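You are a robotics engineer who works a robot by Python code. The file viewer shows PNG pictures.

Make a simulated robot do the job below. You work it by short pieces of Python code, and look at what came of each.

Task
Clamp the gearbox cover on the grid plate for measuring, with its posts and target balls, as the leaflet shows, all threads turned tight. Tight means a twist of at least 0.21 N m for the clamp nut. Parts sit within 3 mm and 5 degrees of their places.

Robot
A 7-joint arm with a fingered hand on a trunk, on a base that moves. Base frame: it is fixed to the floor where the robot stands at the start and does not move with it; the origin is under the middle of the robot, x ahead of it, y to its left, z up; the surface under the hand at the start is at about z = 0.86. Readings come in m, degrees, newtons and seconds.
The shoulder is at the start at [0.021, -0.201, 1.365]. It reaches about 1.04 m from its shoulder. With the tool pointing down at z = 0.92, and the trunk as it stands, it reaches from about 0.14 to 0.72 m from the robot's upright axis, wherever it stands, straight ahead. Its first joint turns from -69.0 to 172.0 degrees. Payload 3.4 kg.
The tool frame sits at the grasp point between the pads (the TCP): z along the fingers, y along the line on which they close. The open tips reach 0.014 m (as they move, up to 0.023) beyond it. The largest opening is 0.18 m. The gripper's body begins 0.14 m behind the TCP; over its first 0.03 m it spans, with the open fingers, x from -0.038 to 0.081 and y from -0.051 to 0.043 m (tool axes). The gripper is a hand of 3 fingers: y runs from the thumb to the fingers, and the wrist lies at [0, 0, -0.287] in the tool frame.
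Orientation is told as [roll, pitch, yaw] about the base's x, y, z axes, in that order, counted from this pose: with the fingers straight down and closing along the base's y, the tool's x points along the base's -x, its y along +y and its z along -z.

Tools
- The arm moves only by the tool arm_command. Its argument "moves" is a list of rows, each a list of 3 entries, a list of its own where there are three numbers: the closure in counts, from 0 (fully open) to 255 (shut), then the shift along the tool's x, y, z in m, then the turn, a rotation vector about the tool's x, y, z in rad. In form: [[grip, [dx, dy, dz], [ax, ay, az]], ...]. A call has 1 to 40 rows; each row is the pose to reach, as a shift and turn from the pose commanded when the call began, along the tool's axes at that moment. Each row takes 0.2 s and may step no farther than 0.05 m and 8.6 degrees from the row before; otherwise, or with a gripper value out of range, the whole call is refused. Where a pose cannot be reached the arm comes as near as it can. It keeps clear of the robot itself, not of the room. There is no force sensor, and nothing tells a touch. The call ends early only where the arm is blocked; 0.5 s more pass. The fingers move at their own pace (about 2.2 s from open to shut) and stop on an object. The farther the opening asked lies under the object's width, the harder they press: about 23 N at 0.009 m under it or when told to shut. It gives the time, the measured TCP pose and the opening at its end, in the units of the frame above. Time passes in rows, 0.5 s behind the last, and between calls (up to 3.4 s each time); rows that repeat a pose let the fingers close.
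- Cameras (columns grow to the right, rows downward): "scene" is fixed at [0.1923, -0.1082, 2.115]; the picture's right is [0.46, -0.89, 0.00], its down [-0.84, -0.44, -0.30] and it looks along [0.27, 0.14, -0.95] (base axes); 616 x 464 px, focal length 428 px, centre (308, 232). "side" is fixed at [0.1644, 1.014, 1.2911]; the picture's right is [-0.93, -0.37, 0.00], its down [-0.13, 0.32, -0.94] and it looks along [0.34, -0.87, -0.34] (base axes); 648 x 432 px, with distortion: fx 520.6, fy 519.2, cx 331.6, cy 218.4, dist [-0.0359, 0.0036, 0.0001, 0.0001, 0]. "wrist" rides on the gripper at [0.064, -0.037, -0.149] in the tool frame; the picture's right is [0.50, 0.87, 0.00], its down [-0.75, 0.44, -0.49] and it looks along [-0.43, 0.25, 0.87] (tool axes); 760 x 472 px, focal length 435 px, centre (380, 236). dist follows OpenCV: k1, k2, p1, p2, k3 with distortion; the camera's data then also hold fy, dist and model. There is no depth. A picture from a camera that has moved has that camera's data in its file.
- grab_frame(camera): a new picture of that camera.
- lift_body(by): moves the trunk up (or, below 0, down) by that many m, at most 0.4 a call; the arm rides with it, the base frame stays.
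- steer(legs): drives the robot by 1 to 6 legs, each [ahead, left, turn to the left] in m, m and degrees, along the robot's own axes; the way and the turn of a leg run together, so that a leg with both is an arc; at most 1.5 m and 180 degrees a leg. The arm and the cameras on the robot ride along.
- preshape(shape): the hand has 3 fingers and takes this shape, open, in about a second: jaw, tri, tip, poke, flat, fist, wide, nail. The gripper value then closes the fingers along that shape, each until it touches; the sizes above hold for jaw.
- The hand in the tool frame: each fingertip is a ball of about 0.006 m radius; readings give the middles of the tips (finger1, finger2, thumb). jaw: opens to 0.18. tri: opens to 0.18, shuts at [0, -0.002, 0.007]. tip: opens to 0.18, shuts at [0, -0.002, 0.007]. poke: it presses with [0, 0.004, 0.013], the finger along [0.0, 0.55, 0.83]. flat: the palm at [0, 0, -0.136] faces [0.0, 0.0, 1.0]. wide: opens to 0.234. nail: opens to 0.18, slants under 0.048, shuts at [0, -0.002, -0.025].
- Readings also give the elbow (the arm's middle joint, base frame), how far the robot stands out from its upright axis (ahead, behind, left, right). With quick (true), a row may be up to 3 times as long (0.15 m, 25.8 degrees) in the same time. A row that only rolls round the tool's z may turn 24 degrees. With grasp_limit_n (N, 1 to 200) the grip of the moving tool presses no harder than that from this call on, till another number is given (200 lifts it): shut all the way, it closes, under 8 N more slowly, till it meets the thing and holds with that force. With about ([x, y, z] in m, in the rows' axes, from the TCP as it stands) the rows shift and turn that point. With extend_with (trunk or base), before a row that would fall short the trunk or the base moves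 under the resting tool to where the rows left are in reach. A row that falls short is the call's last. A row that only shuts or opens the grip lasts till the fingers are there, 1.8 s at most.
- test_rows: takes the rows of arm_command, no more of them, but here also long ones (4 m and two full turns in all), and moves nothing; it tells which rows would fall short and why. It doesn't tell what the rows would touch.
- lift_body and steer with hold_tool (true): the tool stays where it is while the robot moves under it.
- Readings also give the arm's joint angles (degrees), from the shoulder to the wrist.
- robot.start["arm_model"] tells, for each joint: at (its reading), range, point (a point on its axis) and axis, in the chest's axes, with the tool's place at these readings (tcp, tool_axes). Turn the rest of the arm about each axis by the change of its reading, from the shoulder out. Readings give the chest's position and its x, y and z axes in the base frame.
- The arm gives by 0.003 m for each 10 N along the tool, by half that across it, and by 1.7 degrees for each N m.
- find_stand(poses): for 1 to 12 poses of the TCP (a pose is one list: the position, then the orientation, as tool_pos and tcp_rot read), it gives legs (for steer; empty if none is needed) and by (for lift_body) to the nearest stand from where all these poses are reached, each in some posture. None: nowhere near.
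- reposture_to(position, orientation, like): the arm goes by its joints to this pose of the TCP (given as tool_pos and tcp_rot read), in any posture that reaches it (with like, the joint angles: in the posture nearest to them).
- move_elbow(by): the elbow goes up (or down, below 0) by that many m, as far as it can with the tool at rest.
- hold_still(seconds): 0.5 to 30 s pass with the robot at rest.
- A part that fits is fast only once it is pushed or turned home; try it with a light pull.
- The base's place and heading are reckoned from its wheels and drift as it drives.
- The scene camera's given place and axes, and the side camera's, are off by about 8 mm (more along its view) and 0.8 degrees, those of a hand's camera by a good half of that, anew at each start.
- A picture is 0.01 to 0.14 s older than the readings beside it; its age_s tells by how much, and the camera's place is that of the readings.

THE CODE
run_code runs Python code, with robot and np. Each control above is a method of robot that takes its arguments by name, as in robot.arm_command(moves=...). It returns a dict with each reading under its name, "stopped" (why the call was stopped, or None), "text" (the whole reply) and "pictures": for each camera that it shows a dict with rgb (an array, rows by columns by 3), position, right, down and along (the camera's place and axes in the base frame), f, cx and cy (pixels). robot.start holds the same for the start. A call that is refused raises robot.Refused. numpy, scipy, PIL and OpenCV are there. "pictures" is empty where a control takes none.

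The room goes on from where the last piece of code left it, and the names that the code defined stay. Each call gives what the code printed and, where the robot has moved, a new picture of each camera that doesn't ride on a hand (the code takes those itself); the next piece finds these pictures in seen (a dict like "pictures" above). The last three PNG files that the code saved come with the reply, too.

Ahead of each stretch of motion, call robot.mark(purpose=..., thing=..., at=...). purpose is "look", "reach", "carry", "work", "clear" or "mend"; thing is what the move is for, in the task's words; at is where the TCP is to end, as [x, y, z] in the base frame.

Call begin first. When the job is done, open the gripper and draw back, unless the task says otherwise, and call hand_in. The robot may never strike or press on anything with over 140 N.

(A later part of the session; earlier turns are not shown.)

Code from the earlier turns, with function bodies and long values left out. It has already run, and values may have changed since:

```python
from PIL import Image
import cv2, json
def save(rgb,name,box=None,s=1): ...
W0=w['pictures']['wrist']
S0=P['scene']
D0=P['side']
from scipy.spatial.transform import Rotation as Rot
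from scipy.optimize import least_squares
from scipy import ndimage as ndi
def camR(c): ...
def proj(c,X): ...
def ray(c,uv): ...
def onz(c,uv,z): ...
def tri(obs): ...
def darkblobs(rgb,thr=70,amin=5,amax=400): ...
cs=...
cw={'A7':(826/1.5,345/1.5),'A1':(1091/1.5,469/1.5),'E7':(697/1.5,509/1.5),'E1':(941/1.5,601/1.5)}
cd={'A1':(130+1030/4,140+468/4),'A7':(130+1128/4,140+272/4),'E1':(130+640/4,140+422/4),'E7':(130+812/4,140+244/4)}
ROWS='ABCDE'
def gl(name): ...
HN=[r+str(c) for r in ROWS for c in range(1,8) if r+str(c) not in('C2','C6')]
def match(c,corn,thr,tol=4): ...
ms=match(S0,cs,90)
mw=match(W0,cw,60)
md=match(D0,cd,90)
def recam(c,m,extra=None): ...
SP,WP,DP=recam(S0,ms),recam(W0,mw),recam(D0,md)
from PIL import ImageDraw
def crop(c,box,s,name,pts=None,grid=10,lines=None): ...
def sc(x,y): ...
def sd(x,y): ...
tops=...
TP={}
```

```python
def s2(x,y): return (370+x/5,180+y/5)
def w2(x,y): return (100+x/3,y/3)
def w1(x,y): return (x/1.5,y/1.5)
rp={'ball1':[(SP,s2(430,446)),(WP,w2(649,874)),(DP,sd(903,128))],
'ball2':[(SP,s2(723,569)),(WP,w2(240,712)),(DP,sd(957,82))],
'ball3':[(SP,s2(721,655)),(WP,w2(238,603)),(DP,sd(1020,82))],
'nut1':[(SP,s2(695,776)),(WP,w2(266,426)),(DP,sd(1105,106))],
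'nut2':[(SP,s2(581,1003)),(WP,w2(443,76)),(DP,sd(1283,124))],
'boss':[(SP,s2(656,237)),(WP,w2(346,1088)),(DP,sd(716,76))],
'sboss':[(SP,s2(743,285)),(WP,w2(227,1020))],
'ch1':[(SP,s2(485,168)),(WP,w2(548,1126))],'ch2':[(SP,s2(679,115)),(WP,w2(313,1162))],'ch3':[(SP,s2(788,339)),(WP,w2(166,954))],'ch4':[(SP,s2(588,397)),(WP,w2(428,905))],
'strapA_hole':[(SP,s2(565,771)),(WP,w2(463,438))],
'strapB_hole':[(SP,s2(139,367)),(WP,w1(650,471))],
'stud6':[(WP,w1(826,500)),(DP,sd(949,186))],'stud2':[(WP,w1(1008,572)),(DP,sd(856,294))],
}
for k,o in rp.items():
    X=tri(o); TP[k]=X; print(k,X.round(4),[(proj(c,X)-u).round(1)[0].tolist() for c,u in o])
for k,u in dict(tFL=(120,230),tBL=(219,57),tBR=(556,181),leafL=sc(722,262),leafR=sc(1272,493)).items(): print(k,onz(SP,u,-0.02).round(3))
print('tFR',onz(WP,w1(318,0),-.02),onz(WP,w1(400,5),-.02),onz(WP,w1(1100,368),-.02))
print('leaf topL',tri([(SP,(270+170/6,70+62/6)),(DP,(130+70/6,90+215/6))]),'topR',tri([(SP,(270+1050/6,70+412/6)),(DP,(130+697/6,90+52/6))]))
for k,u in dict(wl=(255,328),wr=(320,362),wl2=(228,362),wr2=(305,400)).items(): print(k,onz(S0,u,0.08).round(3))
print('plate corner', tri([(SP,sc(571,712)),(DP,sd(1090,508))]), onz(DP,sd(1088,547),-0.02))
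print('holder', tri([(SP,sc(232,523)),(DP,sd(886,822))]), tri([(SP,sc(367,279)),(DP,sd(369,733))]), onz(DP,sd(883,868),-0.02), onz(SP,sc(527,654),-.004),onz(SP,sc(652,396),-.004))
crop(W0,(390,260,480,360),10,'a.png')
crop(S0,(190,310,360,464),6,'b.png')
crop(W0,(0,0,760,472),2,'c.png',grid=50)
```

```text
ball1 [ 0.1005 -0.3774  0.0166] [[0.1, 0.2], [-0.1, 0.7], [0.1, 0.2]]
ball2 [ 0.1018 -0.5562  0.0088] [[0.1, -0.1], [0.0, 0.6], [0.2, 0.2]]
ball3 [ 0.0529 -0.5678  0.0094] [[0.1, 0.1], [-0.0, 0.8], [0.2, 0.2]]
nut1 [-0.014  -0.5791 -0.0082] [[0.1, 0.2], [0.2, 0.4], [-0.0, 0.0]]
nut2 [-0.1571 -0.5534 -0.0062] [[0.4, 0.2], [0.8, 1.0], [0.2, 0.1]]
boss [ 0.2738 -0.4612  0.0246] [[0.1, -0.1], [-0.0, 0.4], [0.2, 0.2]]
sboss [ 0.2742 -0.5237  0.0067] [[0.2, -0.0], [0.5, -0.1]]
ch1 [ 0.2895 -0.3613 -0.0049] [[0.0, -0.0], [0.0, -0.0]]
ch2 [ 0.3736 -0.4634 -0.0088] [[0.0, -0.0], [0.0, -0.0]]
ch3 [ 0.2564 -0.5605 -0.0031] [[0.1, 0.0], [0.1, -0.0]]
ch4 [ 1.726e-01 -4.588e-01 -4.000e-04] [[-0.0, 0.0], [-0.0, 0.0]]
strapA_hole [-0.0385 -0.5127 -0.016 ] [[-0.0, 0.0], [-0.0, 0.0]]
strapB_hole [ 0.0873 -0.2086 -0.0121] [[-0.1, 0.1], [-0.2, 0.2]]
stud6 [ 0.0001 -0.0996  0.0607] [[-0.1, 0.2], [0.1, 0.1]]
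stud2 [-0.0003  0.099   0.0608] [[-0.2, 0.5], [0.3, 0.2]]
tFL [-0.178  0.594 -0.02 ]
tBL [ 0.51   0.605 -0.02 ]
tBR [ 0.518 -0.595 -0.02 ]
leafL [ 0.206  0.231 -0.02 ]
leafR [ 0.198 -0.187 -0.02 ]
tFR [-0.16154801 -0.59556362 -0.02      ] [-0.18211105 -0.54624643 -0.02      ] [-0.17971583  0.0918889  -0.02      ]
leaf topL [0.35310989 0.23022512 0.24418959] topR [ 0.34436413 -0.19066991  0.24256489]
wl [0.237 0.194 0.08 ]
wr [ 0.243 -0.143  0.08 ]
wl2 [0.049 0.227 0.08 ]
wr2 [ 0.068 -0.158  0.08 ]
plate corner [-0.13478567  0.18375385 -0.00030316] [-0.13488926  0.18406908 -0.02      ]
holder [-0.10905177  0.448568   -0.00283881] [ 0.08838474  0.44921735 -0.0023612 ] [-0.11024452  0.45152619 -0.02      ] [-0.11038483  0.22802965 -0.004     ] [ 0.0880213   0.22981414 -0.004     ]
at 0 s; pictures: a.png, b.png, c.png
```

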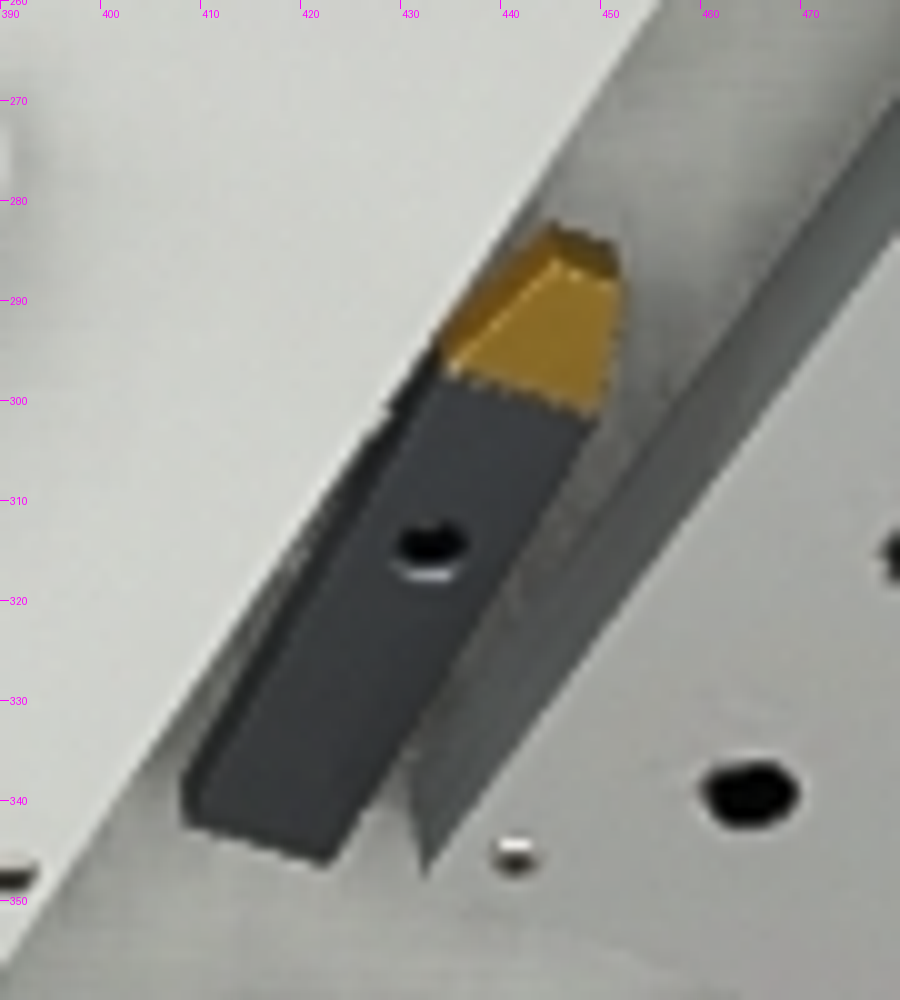

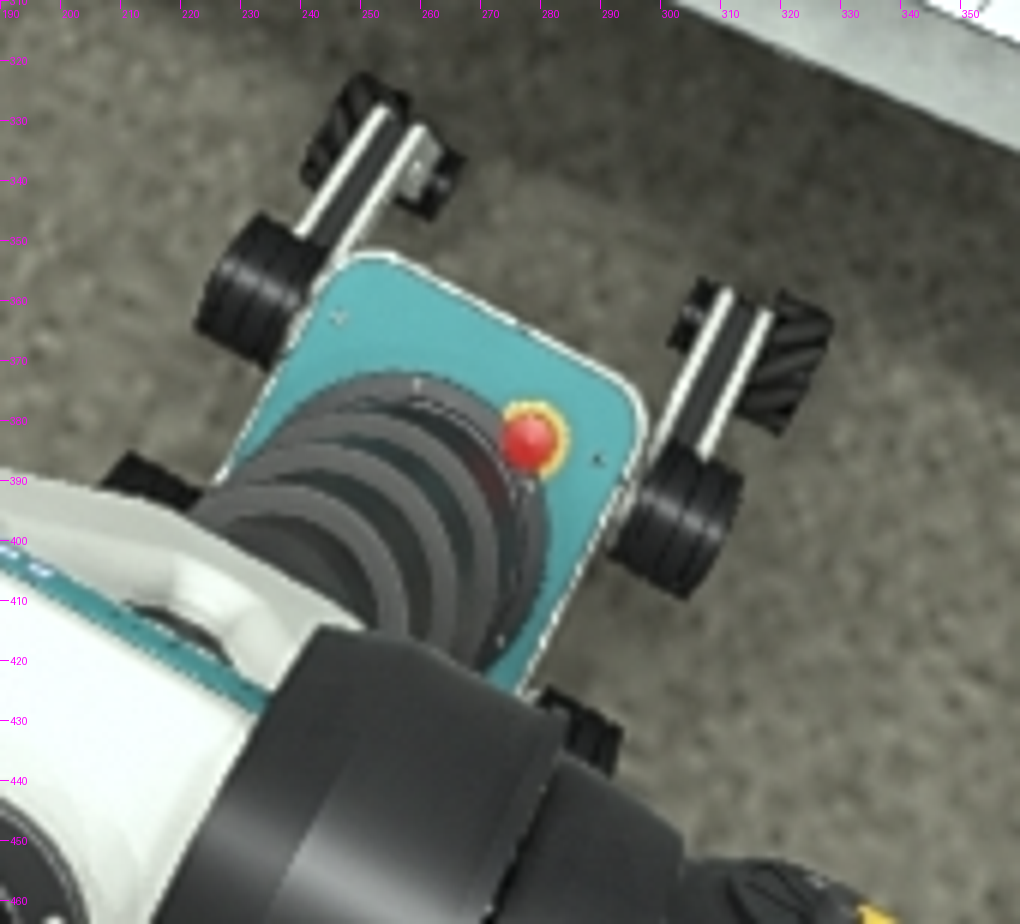

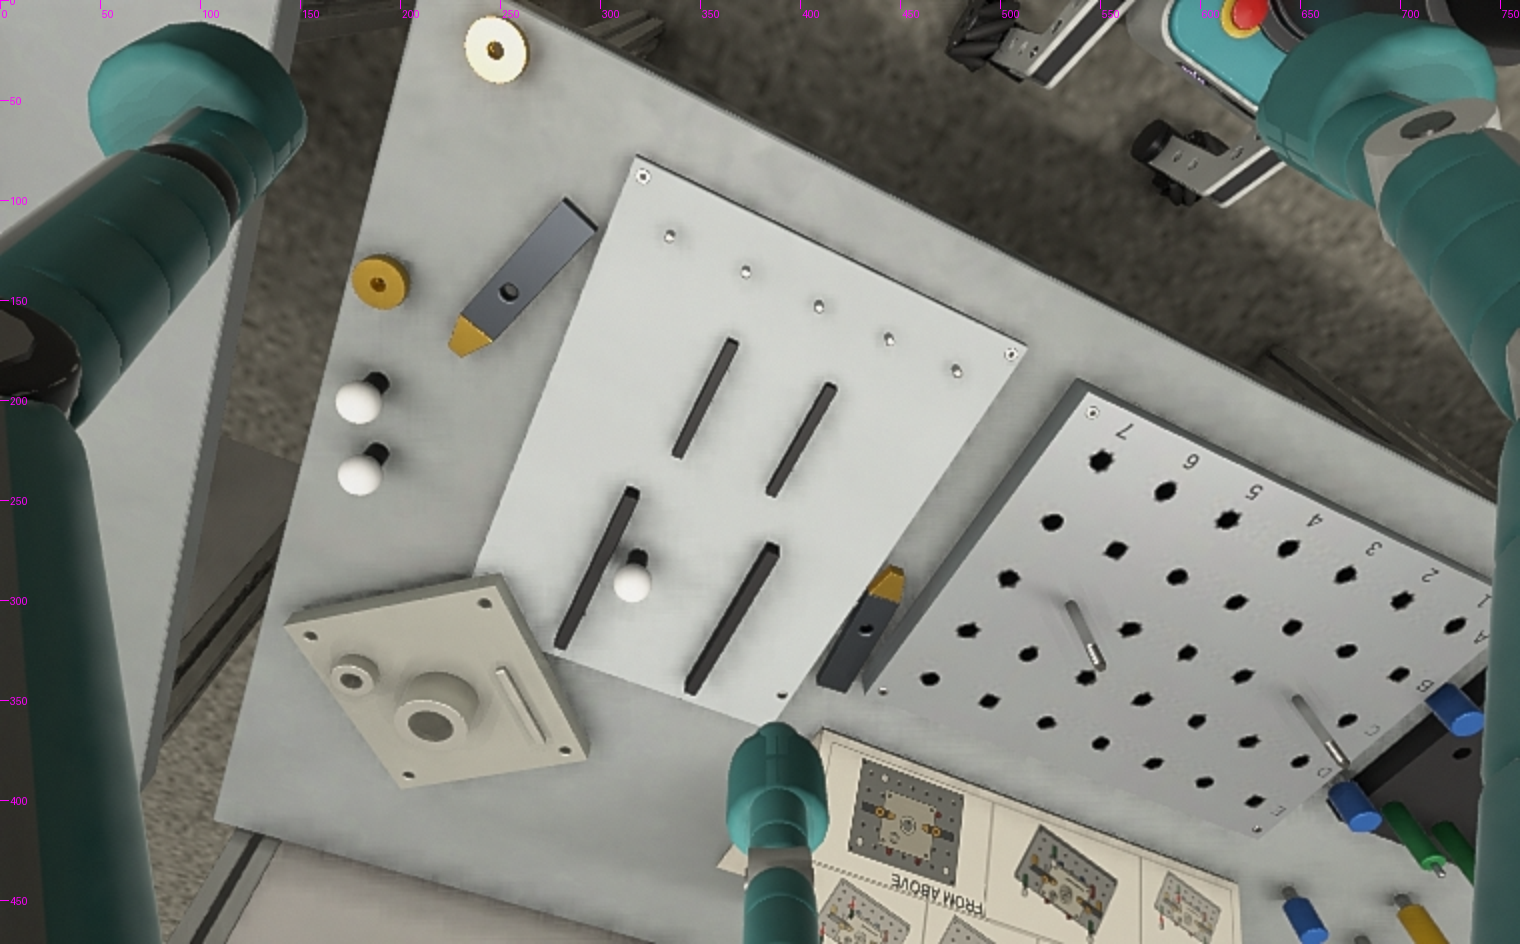

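```python
R0=np.diag([-1.,1,-1])
def Rof(rpy): return Rot.from_euler('xyz',rpy,degrees=True).as_matrix()@R0
def rpyof(R): return Rot.from_matrix(R@R0.T).as_euler('xyz',degrees=True)
st=robot.start
Rt=Rof(st['tcp_rot']); pt=np.array(st['tool_pos'])
tips=pt+np.array(st['fingertips'])@Rt.T
def sphere_outline(c,X,r):
    d=X-np.array(c['position']); d/=np.linalg.norm(d); a=np.cross(d,[0.1,0.2,1]); a/=np.linalg.norm(a); b=np.cross(d,a)
    t=np.linspace(0,2*np.pi,40); return proj(c,X+r*(np.outer(np.cos(t),a)+np.outer(np.sin(t),b)))
print(Rt.T@(W0['position']-pt), (Rt.T@camR(W0)).T)
crop(W0,(0,0,760,472),2,'a.png',grid=50,lines=[sphere_outline(W0,t,.006) for t in tips])
crop(D0,(400,0,520,90),9,'b.png',lines=[sphere_outline(D0,t,.006) for t in tips])
crop(S0,(430,300,560,440),7,'c.png',lines=[sphere_outline(S0,t,.006) for t in tips])
AM=st['arm_model']; AP=np.array(AM['point']); AA=np.array(AM['axis']); AA/=np.linalg.norm(AA,axis=1)[:,None]; AQ=np.array(AM['at']); RNG=np.array(AM['range'])
def fk(q):
    R=np.eye(3); t=np.zeros(3); pts=[]
    for i in range(7):
        pts.append(R@AP[i]+t)
        Ri=Rot.from_rotvec(AA[i]*np.radians(q[i]-AQ[i])).as_matrix()
        t=R@(AP[i]-Ri@AP[i])+t; R=R@Ri
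    return R@np.array(AM['tcp'])+t, R@np.array(AM['tool_axes']).T, np.array(pts)
print(fk(AQ))
print(np.linalg.norm(AP[3]-AP[1]),np.linalg.norm(AP[5]-AP[3]))
```

```text
[ 0.06339267 -0.03725225 -0.14785483] [[ 0.50131301  0.86526453  0.00159893]
 [-0.75260794  0.43695283 -0.49259874]
 [-0.42692687  0.24574279  0.87025509]]
(array([ 0.3444, -0.4253, -0.1517]), array([[-1.000e+00, -3.000e-04,  4.000e-03],
       [-3.000e-04,  9.999e-01, -1.070e-02],
       [-4.000e-03, -1.070e-02, -9.999e-01]]), array([[ 0.0184, -0.1182,  0.0013],
       [ 0.0184, -0.1931,  0.0017],
       [ 0.0056, -0.2868,  0.0678],
       [ 0.0073, -0.5115,  0.2199],
       [ 0.1239, -0.5218,  0.2041],
       [ 0.3433, -0.4223,  0.1355],
       [ 0.3435, -0.4228,  0.0805]]))
0.38615153761185517 0.35773733380792117
at 0 s; pictures: a.png, b.png, c.png
```

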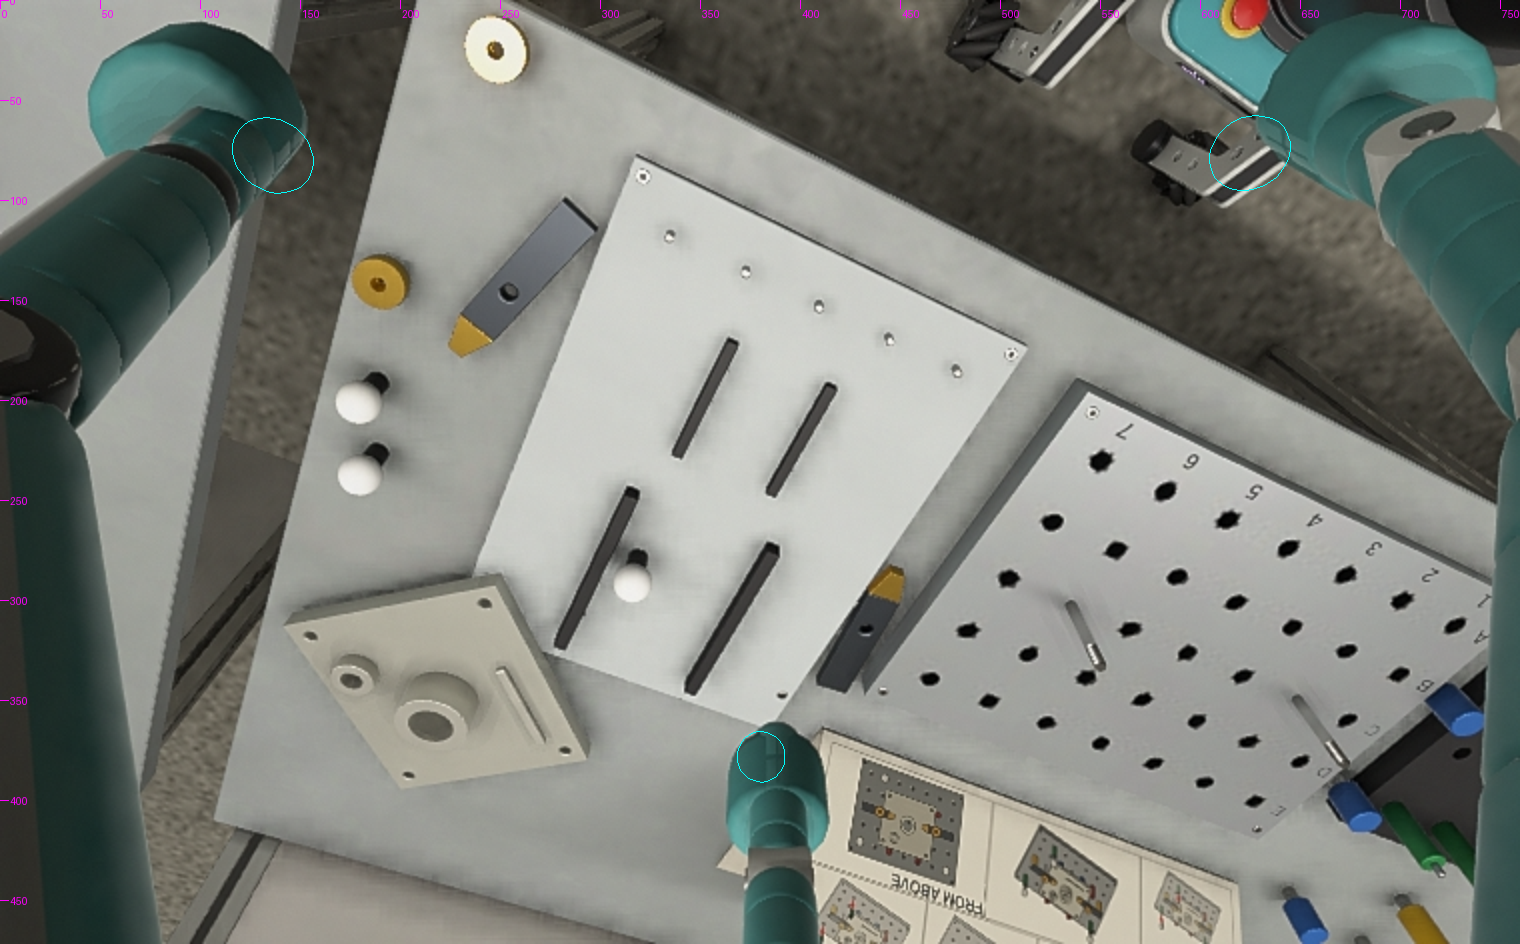

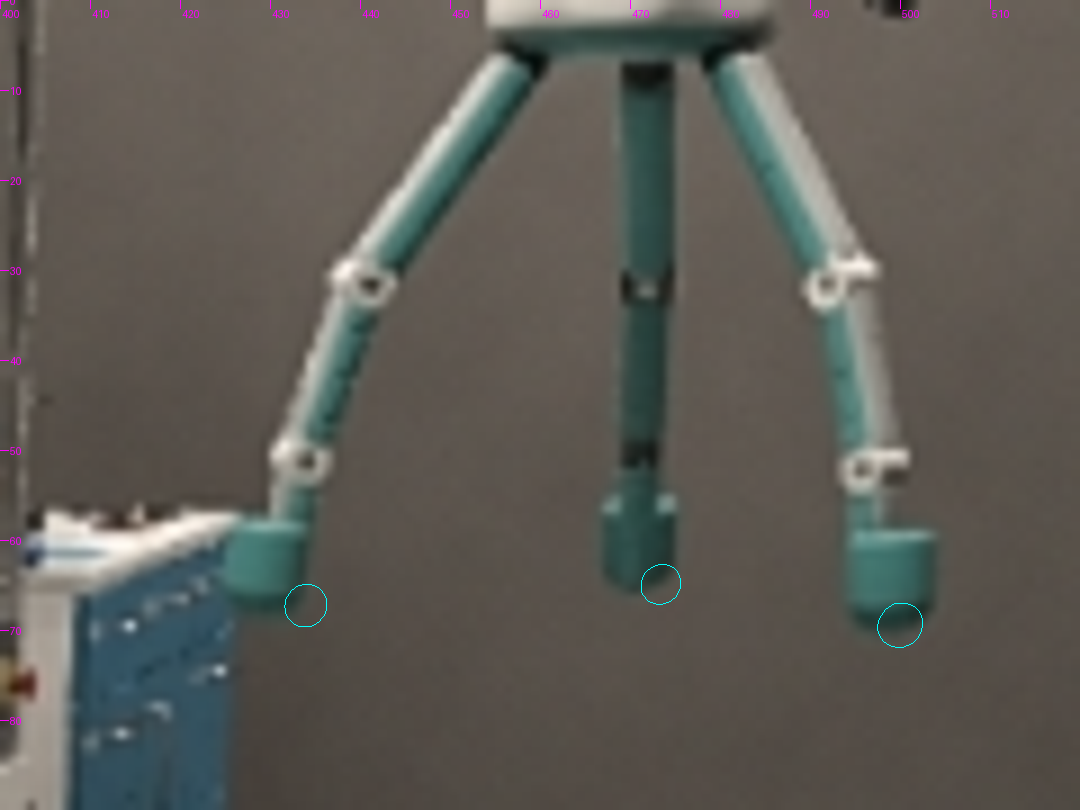

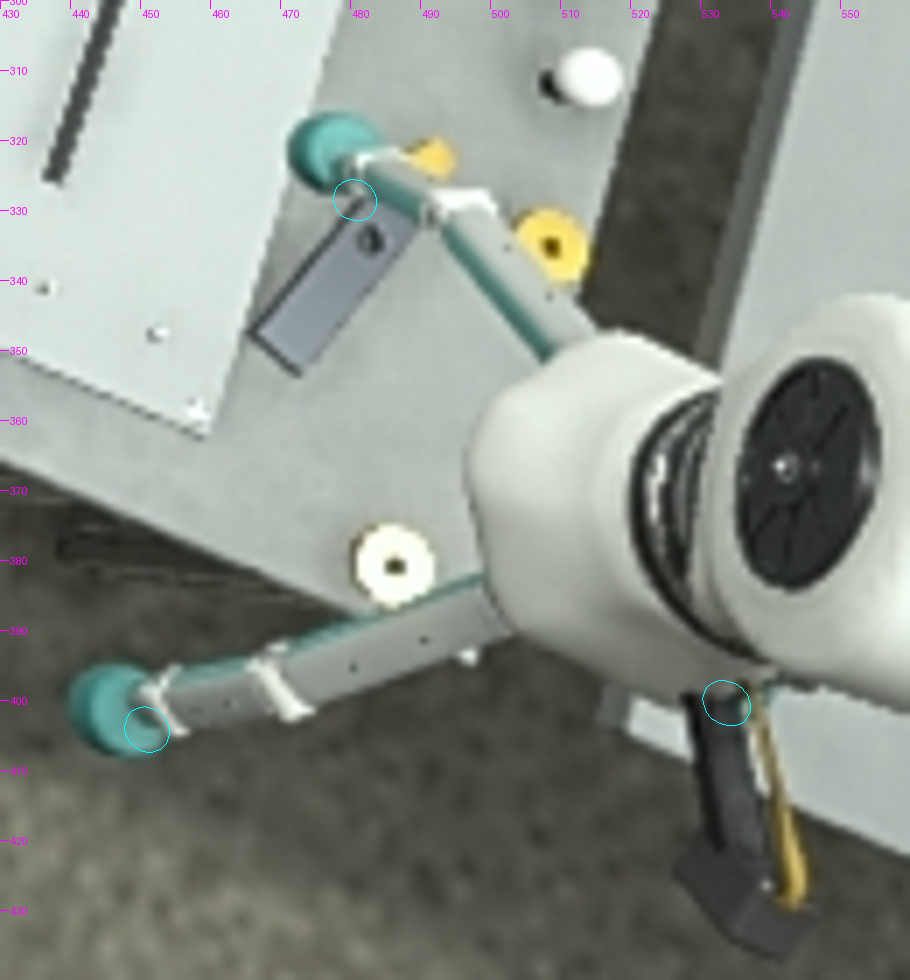

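```python
PY=np.radians(4.3); PT=np.array([0.498,-0.004,0.883]); PR=Rot.from_rotvec([0,0,PY]).as_matrix()
def P2B(x): return np.asarray(x)@PR.T+PT
def pose(x,yaw=0): return [*P2B(x).round(4).tolist(),0,0,yaw]
left=[[.0715,.5354,.01],[-.04,.571,.02],[.2865,.28,.03],[.22,.40,.03],[-.143,.47,.03]]
right=[[.274,-.461,.02],[.102,-.556,.01],[-.014,-.579,-.005],[-.157,-.553,-.005]]
pl=[[-.1,-.1,.06],[.1,.15,.06],[-.05,.05,.12]]
for nm,L in(('all',[pose(x,30) for x in left]+[pose(x,-30) for x in right]+[pose(x) for x in pl]),('left',[pose(x,30) for x in left]+[pose(x) for x in pl]),('right',[pose(x,-30) for x in right]+[pose(x) for x in pl])):
    r=robot.find_stand(poses=L); print(nm,r['text'])
```

```text
all legs: [[0.075, 0.0, 0.0], [0.0, 0.0, 60.0]]
by: -0.4
left legs: [[0.15, 0.225, 0.0]]
by: -0.4
right legs: [[0.225, -0.075, 0.0]]
by: -0.1
at 0 s; pictures: scene, side
```

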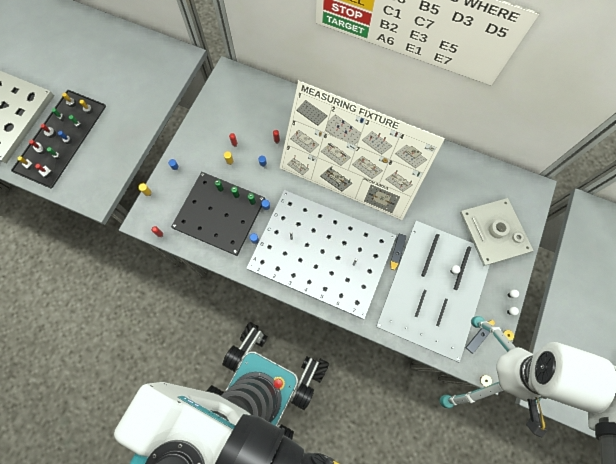

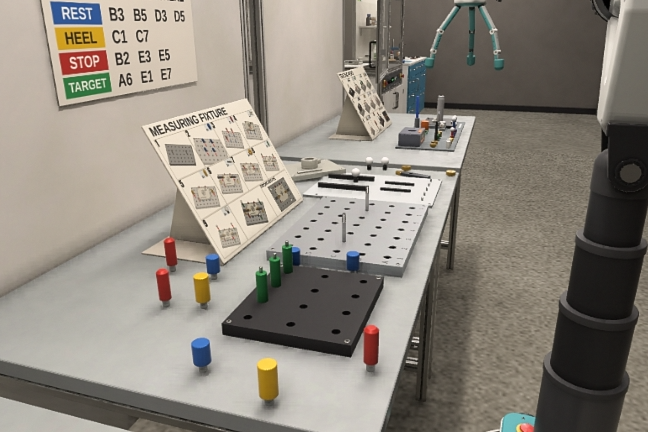

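```python
def rodr(a,th):
    K=np.array([[0,-a[2],a[1]],[a[2],0,-a[0]],[-a[1],a[0],0]]); return np.eye(3)+np.sin(th)*K+(1-np.cos(th))*K@K
TA=np.array(AM['tool_axes']).T; TC=np.array(AM['tcp'])
def fkJ(q):
    R=np.eye(3); t=np.zeros(3); pts=[]; ax=[]
    for i in range(7):
        pts.append(R@AP[i]+t); ax.append(R@AA[i])
        Ri=rodr(AA[i],np.radians(q[i]-AQ[i])); t=R@(AP[i]-Ri@AP[i])+t; R=R@Ri
    p=R@TC+t; pts=np.array(pts); ax=np.array(ax)
    return p,R@TA,pts,np.vstack([np.cross(ax,p-pts).T,ax.T])
MID=RNG.mean(1); HALF=(RNG[:,1]-RNG[:,0])/2
def ikpos(pc,q0,n=60):
    # position + tool down only (yaw free); maximise joint margin in null space
    q=np.array(q0,float)
    for it in range(n):
        p,R,pts,J=fkJ(q); e=np.r_[pc-p,np.cross(R[:,2],[0,0,-1.])[:2]]
        J5=J[:5,:6]; Ji=J5.T@np.linalg.inv(J5@J5.T+1e-5*np.eye(5))
        x=(q[:6]-MID[:6])/HALF[:6]; g=-x**5*0.15*(it<n-10)
        dq=Ji@e+(np.eye(6)-Ji@J5)@g; m=np.abs(dq).max()
        if m>.3: dq*=.3/m
        q[:6]=np.clip(q[:6]+np.degrees(dq),RNG[:6,0],RNG[:6,1])
    return q,np.linalg.norm(e[:3])+np.linalg.norm(e[3:])*.3,pts
def chestof(xP,stand):
    bx,by,h,dz=stand; R=Rot.from_rotvec([0,0,np.radians(h)]).as_matrix()
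    return R.T@(np.array(xP)-np.array([bx,by,1.3647-0.883+dz]))
T=dict(blue1=[.0715,.5354,.015],yel1=[-.04,.571,.025],red3=[.2865,.28,.03],red2=[.22,.40,.03],red1=[-.143,.47,.03],boss=[.274,-.461,.02],ball2=[.102,-.556,.01],nut1=[-.014,-.579,-.005],nut2=[-.157,-.553,-.005],A6=[-.1,-.1,.10],B5=[-.05,-.05,.11],B2=[-.05,.1,.11],E1=[.1,.15,.06],C6=[0,-.1,.06])
for stand in [(-.42,.08,40,-.03),(-.44,.10,45,0),(-.43,.06,60,-.05),(-.40,.14,30,0)]:
    print(stand)
    for k,x in T.items():
        q,e,pts=ikpos(chestof(x,stand),AQ)
        print('  ',k,q[:6].round(0),round(e,4),'marg',np.minimum(q-RNG[:,0],RNG[:,1]-q)[:6].min().round(0),'elb',pts[3].round(2))
```

```text
(-0.42, 0.08, 40, -0.03)
   blue1 [-66. 147.  42.  63. -48.  53.] 0.4071 marg 0.0 elb [ 0.33 -0.38  0.12]
   yel1 [-66. 147.  50.  72. -57.  54.] 0.4362 marg 0.0 elb [ 0.33 -0.38  0.12]
   red3 [-66. 147.  19.  58. -31.  52.] 0.1716 marg 0.0 elb [ 0.33 -0.39  0.11]
   red2 [-66. 147.  30.  57. -38.  55.] 0.2756 marg 0.0 elb [ 0.33 -0.39  0.11]
   red1 [-66. 147.  56.  94. -74.  53.] 0.3367 marg 0.0 elb [ 0.33 -0.38  0.12]
   boss [ 20.  95. -79.  42. -36.  60.] 0.0 marg 40.0 elb [ 0.02 -0.58  0.01]
   ball2 [  49.  113. -123.   64.  -26.   46.] 0.0 marg 24.0 elb [-0.09 -0.56  0.07]
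   nut1 [  75.  132. -128.   70.  -57.   50.] 0.0 marg 15.0 elb [-0.22 -0.5   0.04]
   nut2 [  63.  143. -138.   89.  -47.   34.] 0.0 marg 4.0 elb [-0.26 -0.44  0.11]
   A6 [  33.  123.  -69.  144. -101.   51.] 0.0637 marg 0.0 elb [-0.07 -0.53  0.17]
   B5 [ 20. 114. -46. 142. -94.  57.] 0.0 marg 2.0 elb [-0.01 -0.55  0.14]
   B2 [-43. 127.  22. 134. -88.  52.] 0.0 marg 10.0 elb [ 0.2  -0.49  0.16]
   E1 [-54. 133.  20. 106. -72.  45.] 0.0 marg 12.0 elb [ 0.26 -0.47  0.14]
   C6 [ 19. 115. -58. 131. -95.  47.] 0.0 marg 13.0 elb [-0.01 -0.55  0.14]
(-0.44, 0.1, 45, 0)
   blue1 [-66. 147.  35.  64. -44.  49.] 0.3644 marg 0.0 elb [ 0.33 -0.39  0.11]
   yel1 [-66. 147.  44.  72. -56.  50.] 0.3899 marg 0.0 elb [ 0.33 -0.38  0.12]
   red3 [-66. 147.   8.  60. -21.  47.] 0.1554 marg 0.0 elb [ 0.33 -0.4   0.11]
   red2 [-66. 147.  21.  58. -31.  50.] 0.2411 marg 0.0 elb [ 0.33 -0.39  0.11]
   red1 [-66. 147.  50.  95. -76.  49.] 0.2943 marg 0.0 elb [ 0.33 -0.38  0.12]
   boss [  6.  88. -89.  27.  -9.  62.] 0.0 marg 25.0 elb [ 0.02 -0.58 -0.04]
   ball2 [ 101.  124. -127.   44.  -73.   67.] 0.0 marg 20.0 elb [-0.17 -0.53 -0.05]
   nut1 [  95.  138. -125.   57.  -75.   62.] 0.0 marg 9.0 elb [-0.25 -0.47 -0.04]
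   nut2 [  75.  147. -140.   79.  -53.   40.] 0.002 marg 0.0 elb [-0.29 -0.42  0.06]
   A6 [  30.  127.  -80.  144. -106.   40.] 0.0075 marg 0.0 elb [-0.08 -0.52  0.18]
   B5 [ 26. 119. -64. 139. -97.  48.] 0.0 marg 5.0 elb [-0.04 -0.54  0.16]
   B2 [-37. 117.   9. 135. -95.  53.] 0.0 marg 9.0 elb [ 0.15 -0.53  0.13]
   E1 [-52. 127.  12. 106. -74.  42.] 0.0 marg 14.0 elb [ 0.22 -0.5   0.12]
   C6 [ 21. 118. -71. 127. -94.  37.] 0.0 marg 17.0 elb [-0.02 -0.55  0.15]
(-0.43, 0.06, 60, -0.05)
   blue1 [-66. 147.  30.  63. -43.  53.] 0.1999 marg 0.0 elb [ 0.33 -0.39  0.11]
   yel1 [-66. 147.  41.  69. -53.  55.] 0.243 marg 0.0 elb [ 0.33 -0.38  0.12]
   red3 [-62. 132.   7.  68. -37.  49.] 0.0 marg 4.0 elb [ 0.26 -0.48  0.1 ]
   red2 [-66. 145.  13.  64. -33.  50.] 0.0405 marg 0.0 elb [ 0.32 -0.41  0.1 ]
   red1 [-66. 147.  47.  94. -72.  53.] 0.1509 marg 0.0 elb [ 0.33 -0.38  0.12]
   boss [  93.  122. -121.   40.  -68.   71.] 0.0 marg 25.0 elb [-0.16 -0.53 -0.02]
   ball2 [  85.  144. -123.   56.  -65.   64.] 0.0 marg 3.0 elb [-0.28 -0.44  0.01]
   nut1 [  71.  147. -143.   69.  -38.   46.] 0.0205 marg 0.0 elb [-0.29 -0.42  0.08]
   nut2 [  61.  147. -147.   93.  -27.   28.] 0.1878 marg 0.0 elb [-0.27 -0.42  0.13]
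   A6 [ 25. 147. -91. 144. -99.  25.] 0.1122 marg 0.0 elb [-0.11 -0.43  0.28]
   B5 [ 47. 138. -82. 144. -91.  51.] 0.0371 marg 0.0 elb [-0.17 -0.47  0.19]
   B2 [  8. 111. -27. 142. -91.  62.] 0.0 marg 2.0 elb [ 0.03 -0.56  0.13]
   E1 [-13. 105. -13. 114. -86.  61.] 0.0 marg 30.0 elb [ 0.07 -0.57  0.09]
   C6 [ 30. 135. -89. 135. -89.  31.] 0.0 marg 9.0 elb [-0.11 -0.49  0.22]
(-0.4, 0.14, 30, 0)
   blue1 [-66. 147.  46.  73. -57.  49.] 0.4448 marg 0.0 elb [ 0.33 -0.38  0.12]
   yel1 [-66. 147.  53.  82. -66.  50.] 0.4735 marg 0.0 elb [ 0.33 -0.38  0.12]
   red3 [-66. 147.  25.  62. -37.  49.] 0.2319 marg 0.0 elb [ 0.33 -0.39  0.11]
   red2 [-66. 147.  35.  64. -45.  51.] 0.3222 marg 0.0 elb [ 0.33 -0.39  0.11]
   red1 [-66. 147.  57. 103. -82.  50.] 0.3842 marg 0.0 elb [ 0.33 -0.38  0.12]
   boss [ 38.  75. -58.  15. -75.  74.] 0.0 marg 13.0 elb [ 0.11 -0.56 -0.09]
   ball2 [ 15. 100. -99.  53.  -8.  47.] 0.0 marg 47.0 elb [ 0.   -0.58  0.03]
   nut1 [  48.  109. -132.   65.  -12.   39.] 0.0 marg 15.0 elb [-0.07 -0.56  0.06]
   nut2 [  77.  136. -132.   77.  -61.   45.] 0.0 marg 11.0 elb [-0.24 -0.48  0.04]
   A6 [  26.  119.  -67.  144. -106.   47.] 0.0078 marg 0.0 elb [-0.04 -0.54  0.15]
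   B5 [ 12. 111. -43. 140. -99.  55.] 0.0 marg 4.0 elb [ 0.02 -0.56  0.12]
   B2 [-50. 131.  24. 135. -94.  49.] 0.0 marg 9.0 elb [ 0.24 -0.47  0.15]
   E1 [-61. 138.  24. 106. -76.  42.] 0.0 marg 5.0 elb [ 0.29 -0.44  0.12]
   C6 [ 12. 109. -52. 127. -98.  48.] 0.0 marg 17.0 elb [ 0.02 -0.56  0.11]
at 0 s; pictures: none, as the robot has not moved
```

```python
QN=np.array([70,50,-70,90,-20,80,0.])
q,e,pts=ikpos(np.array([.45,-.2,-.45]),QN); print(q.round(0),e,pts[3]); QN=q
q,e,pts=ikpos(np.array([.45,-.2,-.45]),[70,50,-70,90,-90,80,0.]); print(q.round(0),e,pts[3]); QN=q
def study(stand,T,q0=None,verb=True):
    worst=999
    if verb: print(stand)
    for k,x in T.items():
        q,e,pts=ikpos(chestof(x,stand),QN if q0 is None else q0,80)
        mg=np.minimum(q-RNG[:,0],RNG[:,1]-q)[:6].min()-e*1000
        worst=min(worst,mg)
        if verb: print('  ',k,q[:6].round(0),round(e,4),'marg',mg.round(0),'elb',pts[3].round(2))
    return worst
for stand in [(-.42,.12,40,0),(-.44,.08,50,0),(-.40,.14,30,0)]:
    study(stand,T)
```

```text
[  71.   54.  -90.  103. -104.   77.    0.] 4.2090739487050774e-16 [ 0.25560752 -0.48724614 -0.07789163]
[  71.   54.  -89.  103. -104.   78.    0.] 2.5462088764904794e-16 [ 0.25500093 -0.48730323 -0.07946965]
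(-0.42, 0.12, 40, 0)
   blue1 [ 76.  11. -94.  47. -96.  76.] 0.0 marg 34.0 elb [ 0.39 -0.23 -0.09]
   yel1 [ 77.   4. -96.  55. -96.  77.] 0.0 marg 27.0 elb [ 0.39 -0.19 -0.09]
   red3 [ 75.  43. -89.  53. -93.  76.] 0.0 marg 39.0 elb [ 0.31 -0.43 -0.08]
   red2 [ 77.  29. -91.  50. -94.  76.] 0.0 marg 39.0 elb [ 0.36 -0.35 -0.08]
   red1 [  79.   14. -101.   88. -100.   76.] 0.0 marg 37.0 elb [ 0.39 -0.25 -0.08]
   boss [ 18.  86. -84.  24. -27.  65.] 0.0 marg 22.0 elb [ 0.04 -0.58 -0.05]
   ball2 [ 110.  122. -123.   44.  -86.   72.] 0.0 marg 24.0 elb [-0.15 -0.53 -0.08]
   nut1 [ 100.  136. -122.   56.  -81.   66.] 0.0 marg 11.0 elb [-0.23 -0.48 -0.06]
   nut2 [  77.  145. -136.   77.  -58.   43.] 0.0 marg 2.0 elb [-0.28 -0.43  0.05]
   A6 [  40.  125.  -84.  144. -106.   47.] 0.0175 marg -18.0 elb [-0.1  -0.53  0.15]
   B5 [  45.  114.  -75.  140. -100.   60.] 0.0 marg 4.0 elb [-0.07 -0.56  0.1 ]
   B2 [  66.   80.  -81.  137. -103.   83.] 0.0 marg 7.0 elb [ 0.11 -0.57 -0.03]
   E1 [  68.   71.  -84.  107. -101.   78.] 0.0 marg 37.0 elb [ 0.16 -0.55 -0.05]
   C6 [ 38. 114. -80. 128. -99.  48.] 0.0 marg 16.0 elb [-0.05 -0.56  0.11]
(-0.44, 0.08, 50, 0)
   blue1 [ 76.  18. -92.  43. -94.  76.] 0.0 marg 39.0 elb [ 0.38 -0.28 -0.09]
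   yel1 [ 77.  12. -94.  51. -95.  77.] 0.0 marg 35.0 elb [ 0.39 -0.24 -0.08]
   red3 [ 73.  50. -87.  52. -92.  75.] 0.0 marg 40.0 elb [ 0.28 -0.47 -0.07]
   red2 [ 76.  36. -89.  47. -93.  76.] 0.0 marg 39.0 elb [ 0.34 -0.4  -0.08]
   red1 [  79.   21.  -99.   85. -100.   76.] 0.0 marg 39.0 elb [ 0.38 -0.3  -0.08]
   boss [ -4.  95. -96.  41.  13.  55.] 0.0 marg 39.0 elb [ 0.01 -0.58  0.  ]
   ball2 [ 104.  133. -118.   48.  -85.   71.] 0.0 marg 14.0 elb [-0.21 -0.49 -0.07]
   nut1 [  92.  144. -126.   60.  -73.   60.] 0.0 marg 3.0 elb [-0.28 -0.44 -0.03]
   nut2 [  70.  147. -147.   82.  -40.   33.] 0.0281 marg -28.0 elb [-0.29 -0.42  0.08]
   A6 [  38.  129.  -87.  144. -108.   43.] 0.0344 marg -34.0 elb [-0.11 -0.51  0.17]
   B5 [  44.  120.  -78.  141. -100.   55.] 0.0 marg 3.0 elb [-0.09 -0.54  0.13]
   B2 [  60.   87.  -76.  136. -102.   80.] 0.0 marg 8.0 elb [ 0.07 -0.58 -0.02]
   E1 [  62.   78.  -79.  107. -100.   76.] 0.0 marg 37.0 elb [ 0.12 -0.56 -0.04]
   C6 [ 35. 119. -83. 129. -98.  41.] 0.0 marg 15.0 elb [-0.07 -0.54  0.14]
(-0.4, 0.14, 30, 0)
   blue1 [ 76.   1. -95.  45. -96.  77.] 0.0 marg 24.0 elb [ 0.39 -0.17 -0.09]
   yel1 [ 77.  -5. -97.  54. -97.  78.] 0.0 marg 18.0 elb [ 0.39 -0.13 -0.09]
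   red3 [ 76.  32. -91.  51. -94.  76.] 0.0 marg 39.0 elb [ 0.35 -0.37 -0.08]
   red2 [ 77.  19. -93.  48. -94.  77.] 0.0 marg 38.0 elb [ 0.38 -0.29 -0.08]
   red1 [  79.    4. -102.   87. -101.   77.] 0.0 marg 27.0 elb [ 0.4  -0.19 -0.08]
   boss [ 46.  76. -83.  16. -57.  72.] 0.0 marg 14.0 elb [ 0.11 -0.56 -0.08]
   ball2 [  16.  100. -100.   53.   -9.   47.] 0.0 marg 47.0 elb [ 0.   -0.58  0.03]
   nut1 [  95.  122. -129.   56.  -71.   60.] 0.0 marg 18.0 elb [-0.16 -0.53 -0.03]
   nut2 [  79.  137. -131.   76.  -64.   47.] 0.0 marg 10.0 elb [-0.25 -0.47  0.03]
   A6 [  42.  117.  -79.  144. -106.   55.] 0.0073 marg -7.0 elb [-0.08 -0.55  0.12]
   B5 [  48.  104.  -71.  140. -101.   68.] 0.0 marg 4.0 elb [-0.02 -0.57  0.06]
   B2 [  73.   71.  -88.  136. -104.   84.] 0.0 marg 8.0 elb [ 0.17 -0.55 -0.04]
   E1 [  73.   61.  -89.  106. -102.   79.] 0.0 marg 36.0 elb [ 0.22 -0.52 -0.06]
   C6 [  42.  105.  -75.  127. -101.   57.] 0.0 marg 17.0 elb [-0.02 -0.57  0.06]
at 0 s; pictures: none, as the robot has not moved
```

```python
fz=-0.883
print('leg near',onz(DP,(421,400),fz).round(3),'leg far',onz(DP,(451,268),fz).round(3))
print('wrist legs',onz(WP,(636,177),fz).round(3),onz(WP,(330,12),fz).round(3))
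print('scene leg',onz(SP,(205,272),fz).round(3))
g=lambda c:dict(c,rgb=(255*(np.asarray(c['rgb'])/255.)**0.55))
crop(g(D0),(340,150,648,432),4,'a.png',grid=20)
crop(g(S0),(100,210,520,440),3,'b.png',grid=20)
TL={k:T[k] for k in('blue1','yel1','red3','red2','red1','B5','B2')}; TL.update(C7=[0,-.15,.04],E5=[.1,-.05,.04],blue4=[-.046,.2,.1])
TR={k:T[k] for k in('boss','ball2','nut1','nut2','A6','E1','C6')}; TR.update(g1=[.059,.367,.04],C2=[0,.1,.07],A6hi=[-.1,-.1,.14])
study((-.43,.29,15,0),TL); study((-.42,.03,12,0),TR)
```

```text
leg near [-0.112 -0.55  -0.883] leg far [-0.116 -1.73  -0.883]
wrist legs [-0.113  0.555 -0.883] [-0.123 -0.548 -0.883]
scene leg [-0.101  0.554 -0.883]
(-0.43, 0.29, 15, 0)
   blue1 [ 77.   6. -97.  62. -98.  76.] 0.0 marg 29.0 elb [ 0.39 -0.2  -0.09]
   yel1 [  78.    1. -100.   75.  -99.   77.] 0.0 marg 24.0 elb [ 0.39 -0.17 -0.08]
   red3 [ 77.  25. -91.  42. -93.  77.] 0.0 marg 38.0 elb [ 0.37 -0.33 -0.08]
   red2 [ 77.  18. -93.  50. -94.  77.] 0.0 marg 38.0 elb [ 0.39 -0.28 -0.08]
   red1 [  79.   11. -104.  104. -104.   77.] 0.0 marg 34.0 elb [ 0.39 -0.24 -0.08]
   B5 [ 50. 103. -71. 121. -93.  68.] 0.0 marg 23.0 elb [-0.02 -0.57  0.05]
   B2 [  67.   80.  -80.  128. -101.   82.] 0.0 marg 16.0 elb [ 0.11 -0.57 -0.03]
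   C7 [ 43. 100. -75. 101. -88.  58.] 0.0 marg 43.0 elb [ 0.   -0.58  0.03]
   E5 [ 58.  81. -77.  92. -96.  72.] 0.0 marg 43.0 elb [ 0.1  -0.57 -0.04]
   blue4 [  78.   62.  -92.  125. -102.   83.] 0.0 marg 19.0 elb [ 0.22 -0.52 -0.04]
(-0.42, 0.03, 12, 0)
   boss [ 69.  52. -82.  23. -86.  75.] 0.0 marg 21.0 elb [ 0.26 -0.48 -0.09]
   ball2 [ 49.  83. -76.  60. -80.  65.] 0.0 marg 50.0 elb [ 0.08 -0.57 -0.04]
   nut1 [ 35.  98. -80.  76. -69.  49.] 0.0 marg 49.0 elb [ 0.01 -0.58  0.02]
   nut2 [ 29. 112. -94.  98. -63.  29.] 0.0 marg 35.0 elb [-0.04 -0.56  0.1 ]
   A6 [  74.   67.  -90.  135. -105.   84.] 0.0 marg 9.0 elb [ 0.19 -0.53 -0.05]
   E1 [ 82.  22. -98.  79. -96.  78.] 0.0 marg 37.0 elb [ 0.38 -0.3  -0.06]
   C6 [  72.   63.  -90.  116. -105.   79.] 0.0 marg 28.0 elb [ 0.21 -0.52 -0.06]
   g1 [ 77. -12. -95.  44. -97.  79.] 0.0 marg 11.0 elb [ 0.38 -0.08 -0.08]
   C2 [ 82.  31. -99. 103. -99.  78.] 0.0 marg 37.0 elb [ 0.36 -0.36 -0.05]
   A6hi [ 81.  68. -91. 136. -99.  86.] 0.0 marg 8.0 elb [ 0.19 -0.54 -0.02]
at 0 s; pictures: a.png, b.png
```

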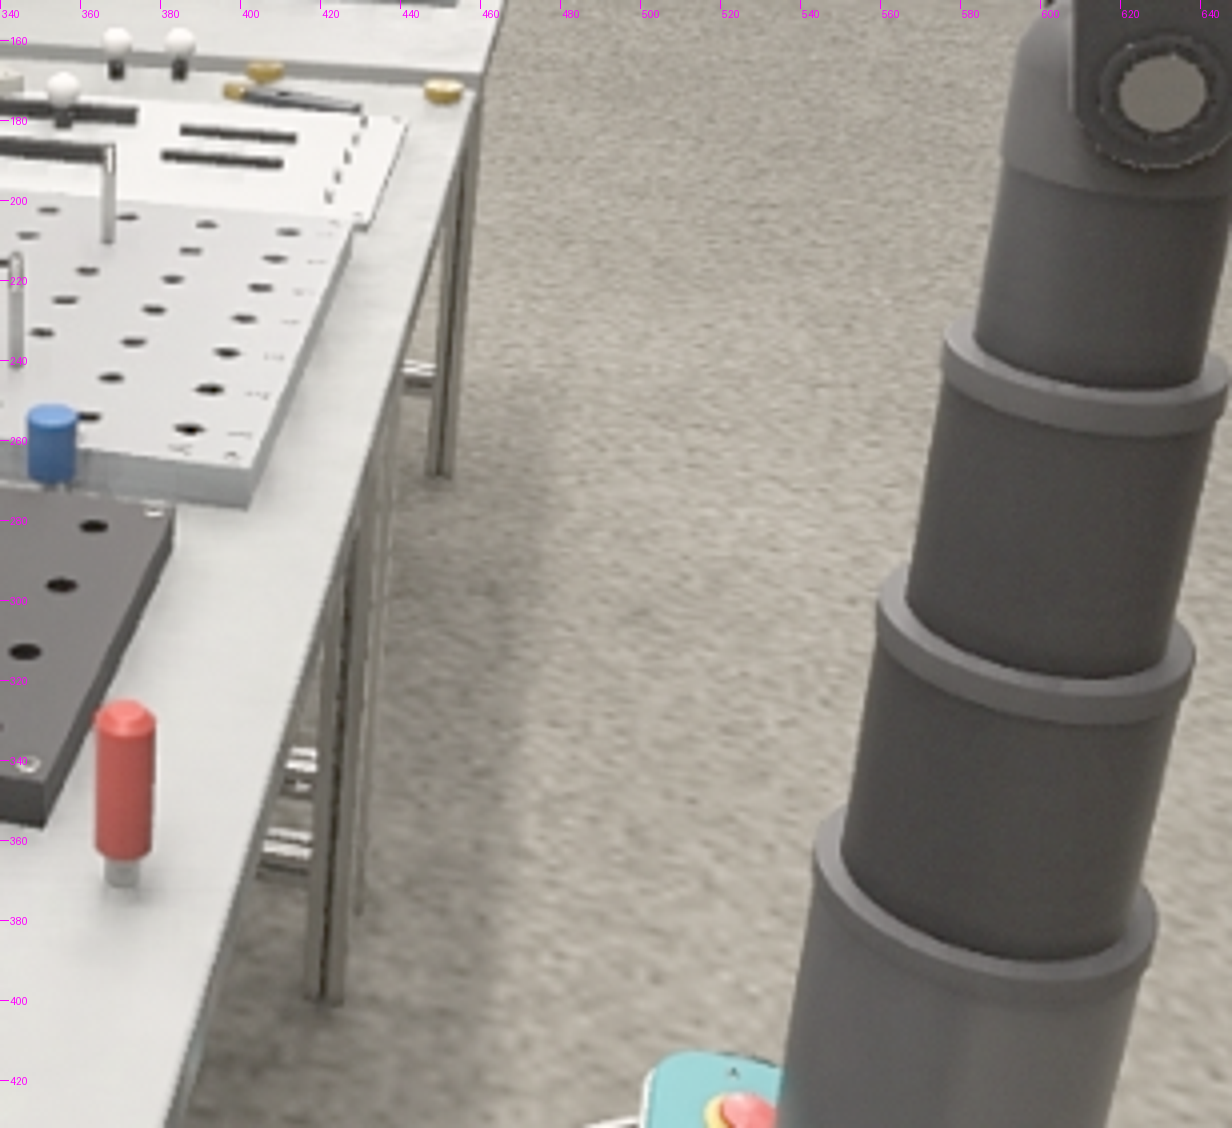

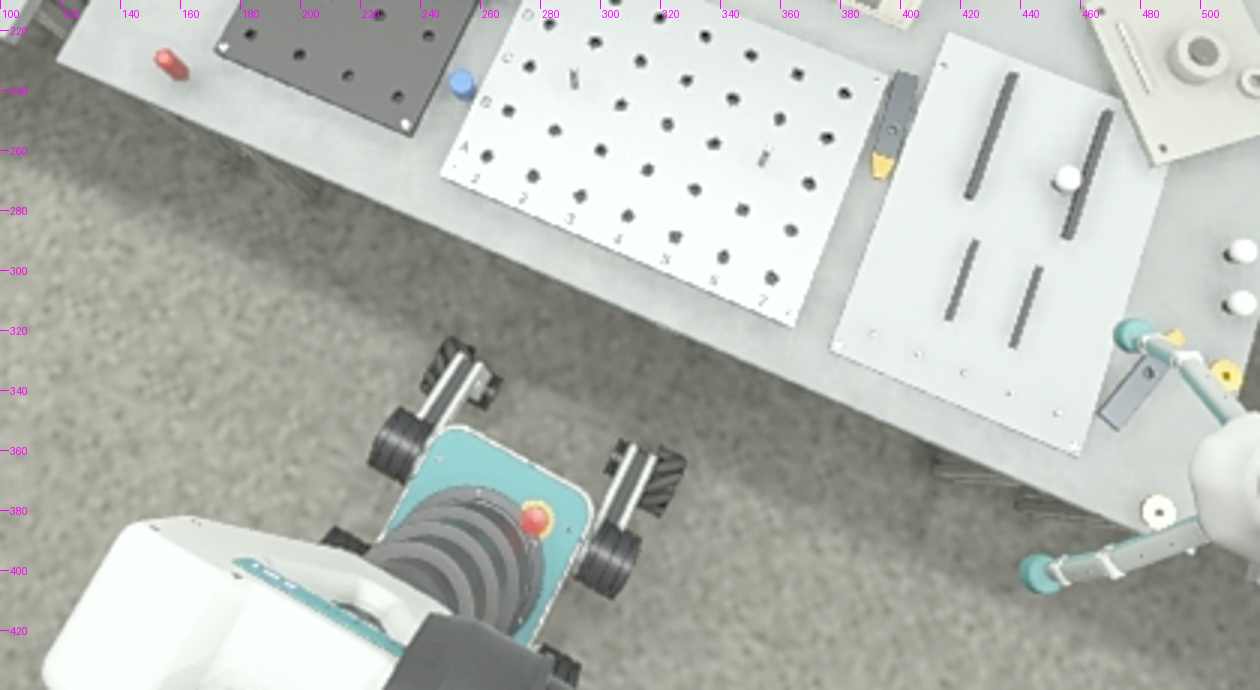

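```python
LOG=[]; last=dict(robot.start)
def show(r):
    print({k:r.get(k) for k in('stopped','time','tool_pos','tcp_rot','grip_width')},'q',r.get('joint angles'))
def upd(r):
    global last
    last=r; LOG.append({k:v for k,v in r.items() if k not in('pictures','text')}); show(r); return r
def leg_to(xb,yb,hb):
    x,y,h=last['robot x, y, heading']; th=np.radians(hb-h); c,s=np.cos(np.radians(h)),np.sin(np.radians(h))
    d=np.array([c*(xb-x)+s*(yb-y),-s*(xb-x)+c*(yb-y)])
    V=np.eye(2) if abs(th)<1e-4 else np.array([[np.sin(th),-(1-np.cos(th))],[1-np.cos(th),np.sin(th)]])/th
    a=np.linalg.solve(V,d); return [float(a[0]),float(a[1]),float(np.degrees(th))]
VIEWS=[]
def wshot():
    c=dict(robot.grab_frame(camera='wrist')['pictures']['wrist']); c['state']={k:v for k,v in last.items() if k not in('pictures','text')}; VIEWS.append(c); return c
W0['state']={k:v for k,v in robot.start.items() if k not in('pictures','text')}; VIEWS.append(W0)
b=P2B([-.43,.29,0]); leg=leg_to(b[0],b[1],19.3); print(b,leg)
robot.mark(purpose='reach',thing='rest post (blue)',at=[0.52,-0.05,1.206])
r=upd(robot.steer(legs=[leg])); print(r['text'])
W1=wshot(); crop(W1,(0,0,760,472),2,'a.png',grid=50)
```

```text
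[0.04746656 0.25294284 0.883     ] [0.09187513773535588, 0.2456335277055863, 19.3]
{'stopped': None, 'time': 2.5, 'tool_pos': [0.5255, -0.0328, 1.2068], 'tcp_rot': [-0.1, 0.1, 20.6], 'grip_width': 0.1798} q [10.9, 125.4, -18.2, 112.4, -59.0, 73.6, 98.6]
time: 2.5
tool_pos: [0.5255, -0.0328, 1.2068]
tcp_rot: [-0.1, 0.1, 20.6]
grip_width: 0.1798
shape: jaw
fingertips: [[0.0827, 0.0475, 0.0078], [-0.0835, 0.0479, 0.007], [-0.0006, -0.0958, 0.0068]]
joint angles: [10.9, 125.4, -18.2, 112.4, -59.0, 73.6, 98.6]
elbow: [0.2391, -0.2285, 1.5835]
trunk travel left (down, up): [-0.471, 0.071]
robot x, y, heading: [0.0486, 0.2541, 20.6]
stands out: [0.44, 0.291, 0.258, 0.605]
chest position: [0.051, 0.2493, 1.3651]
chest axes: [[0.9362, 0.3515, -0.0039], [-0.3515, 0.9362, 0.0054], [0.0055, -0.0037, 1.0]]
at 3 s; pictures: scene, side, a.png
```

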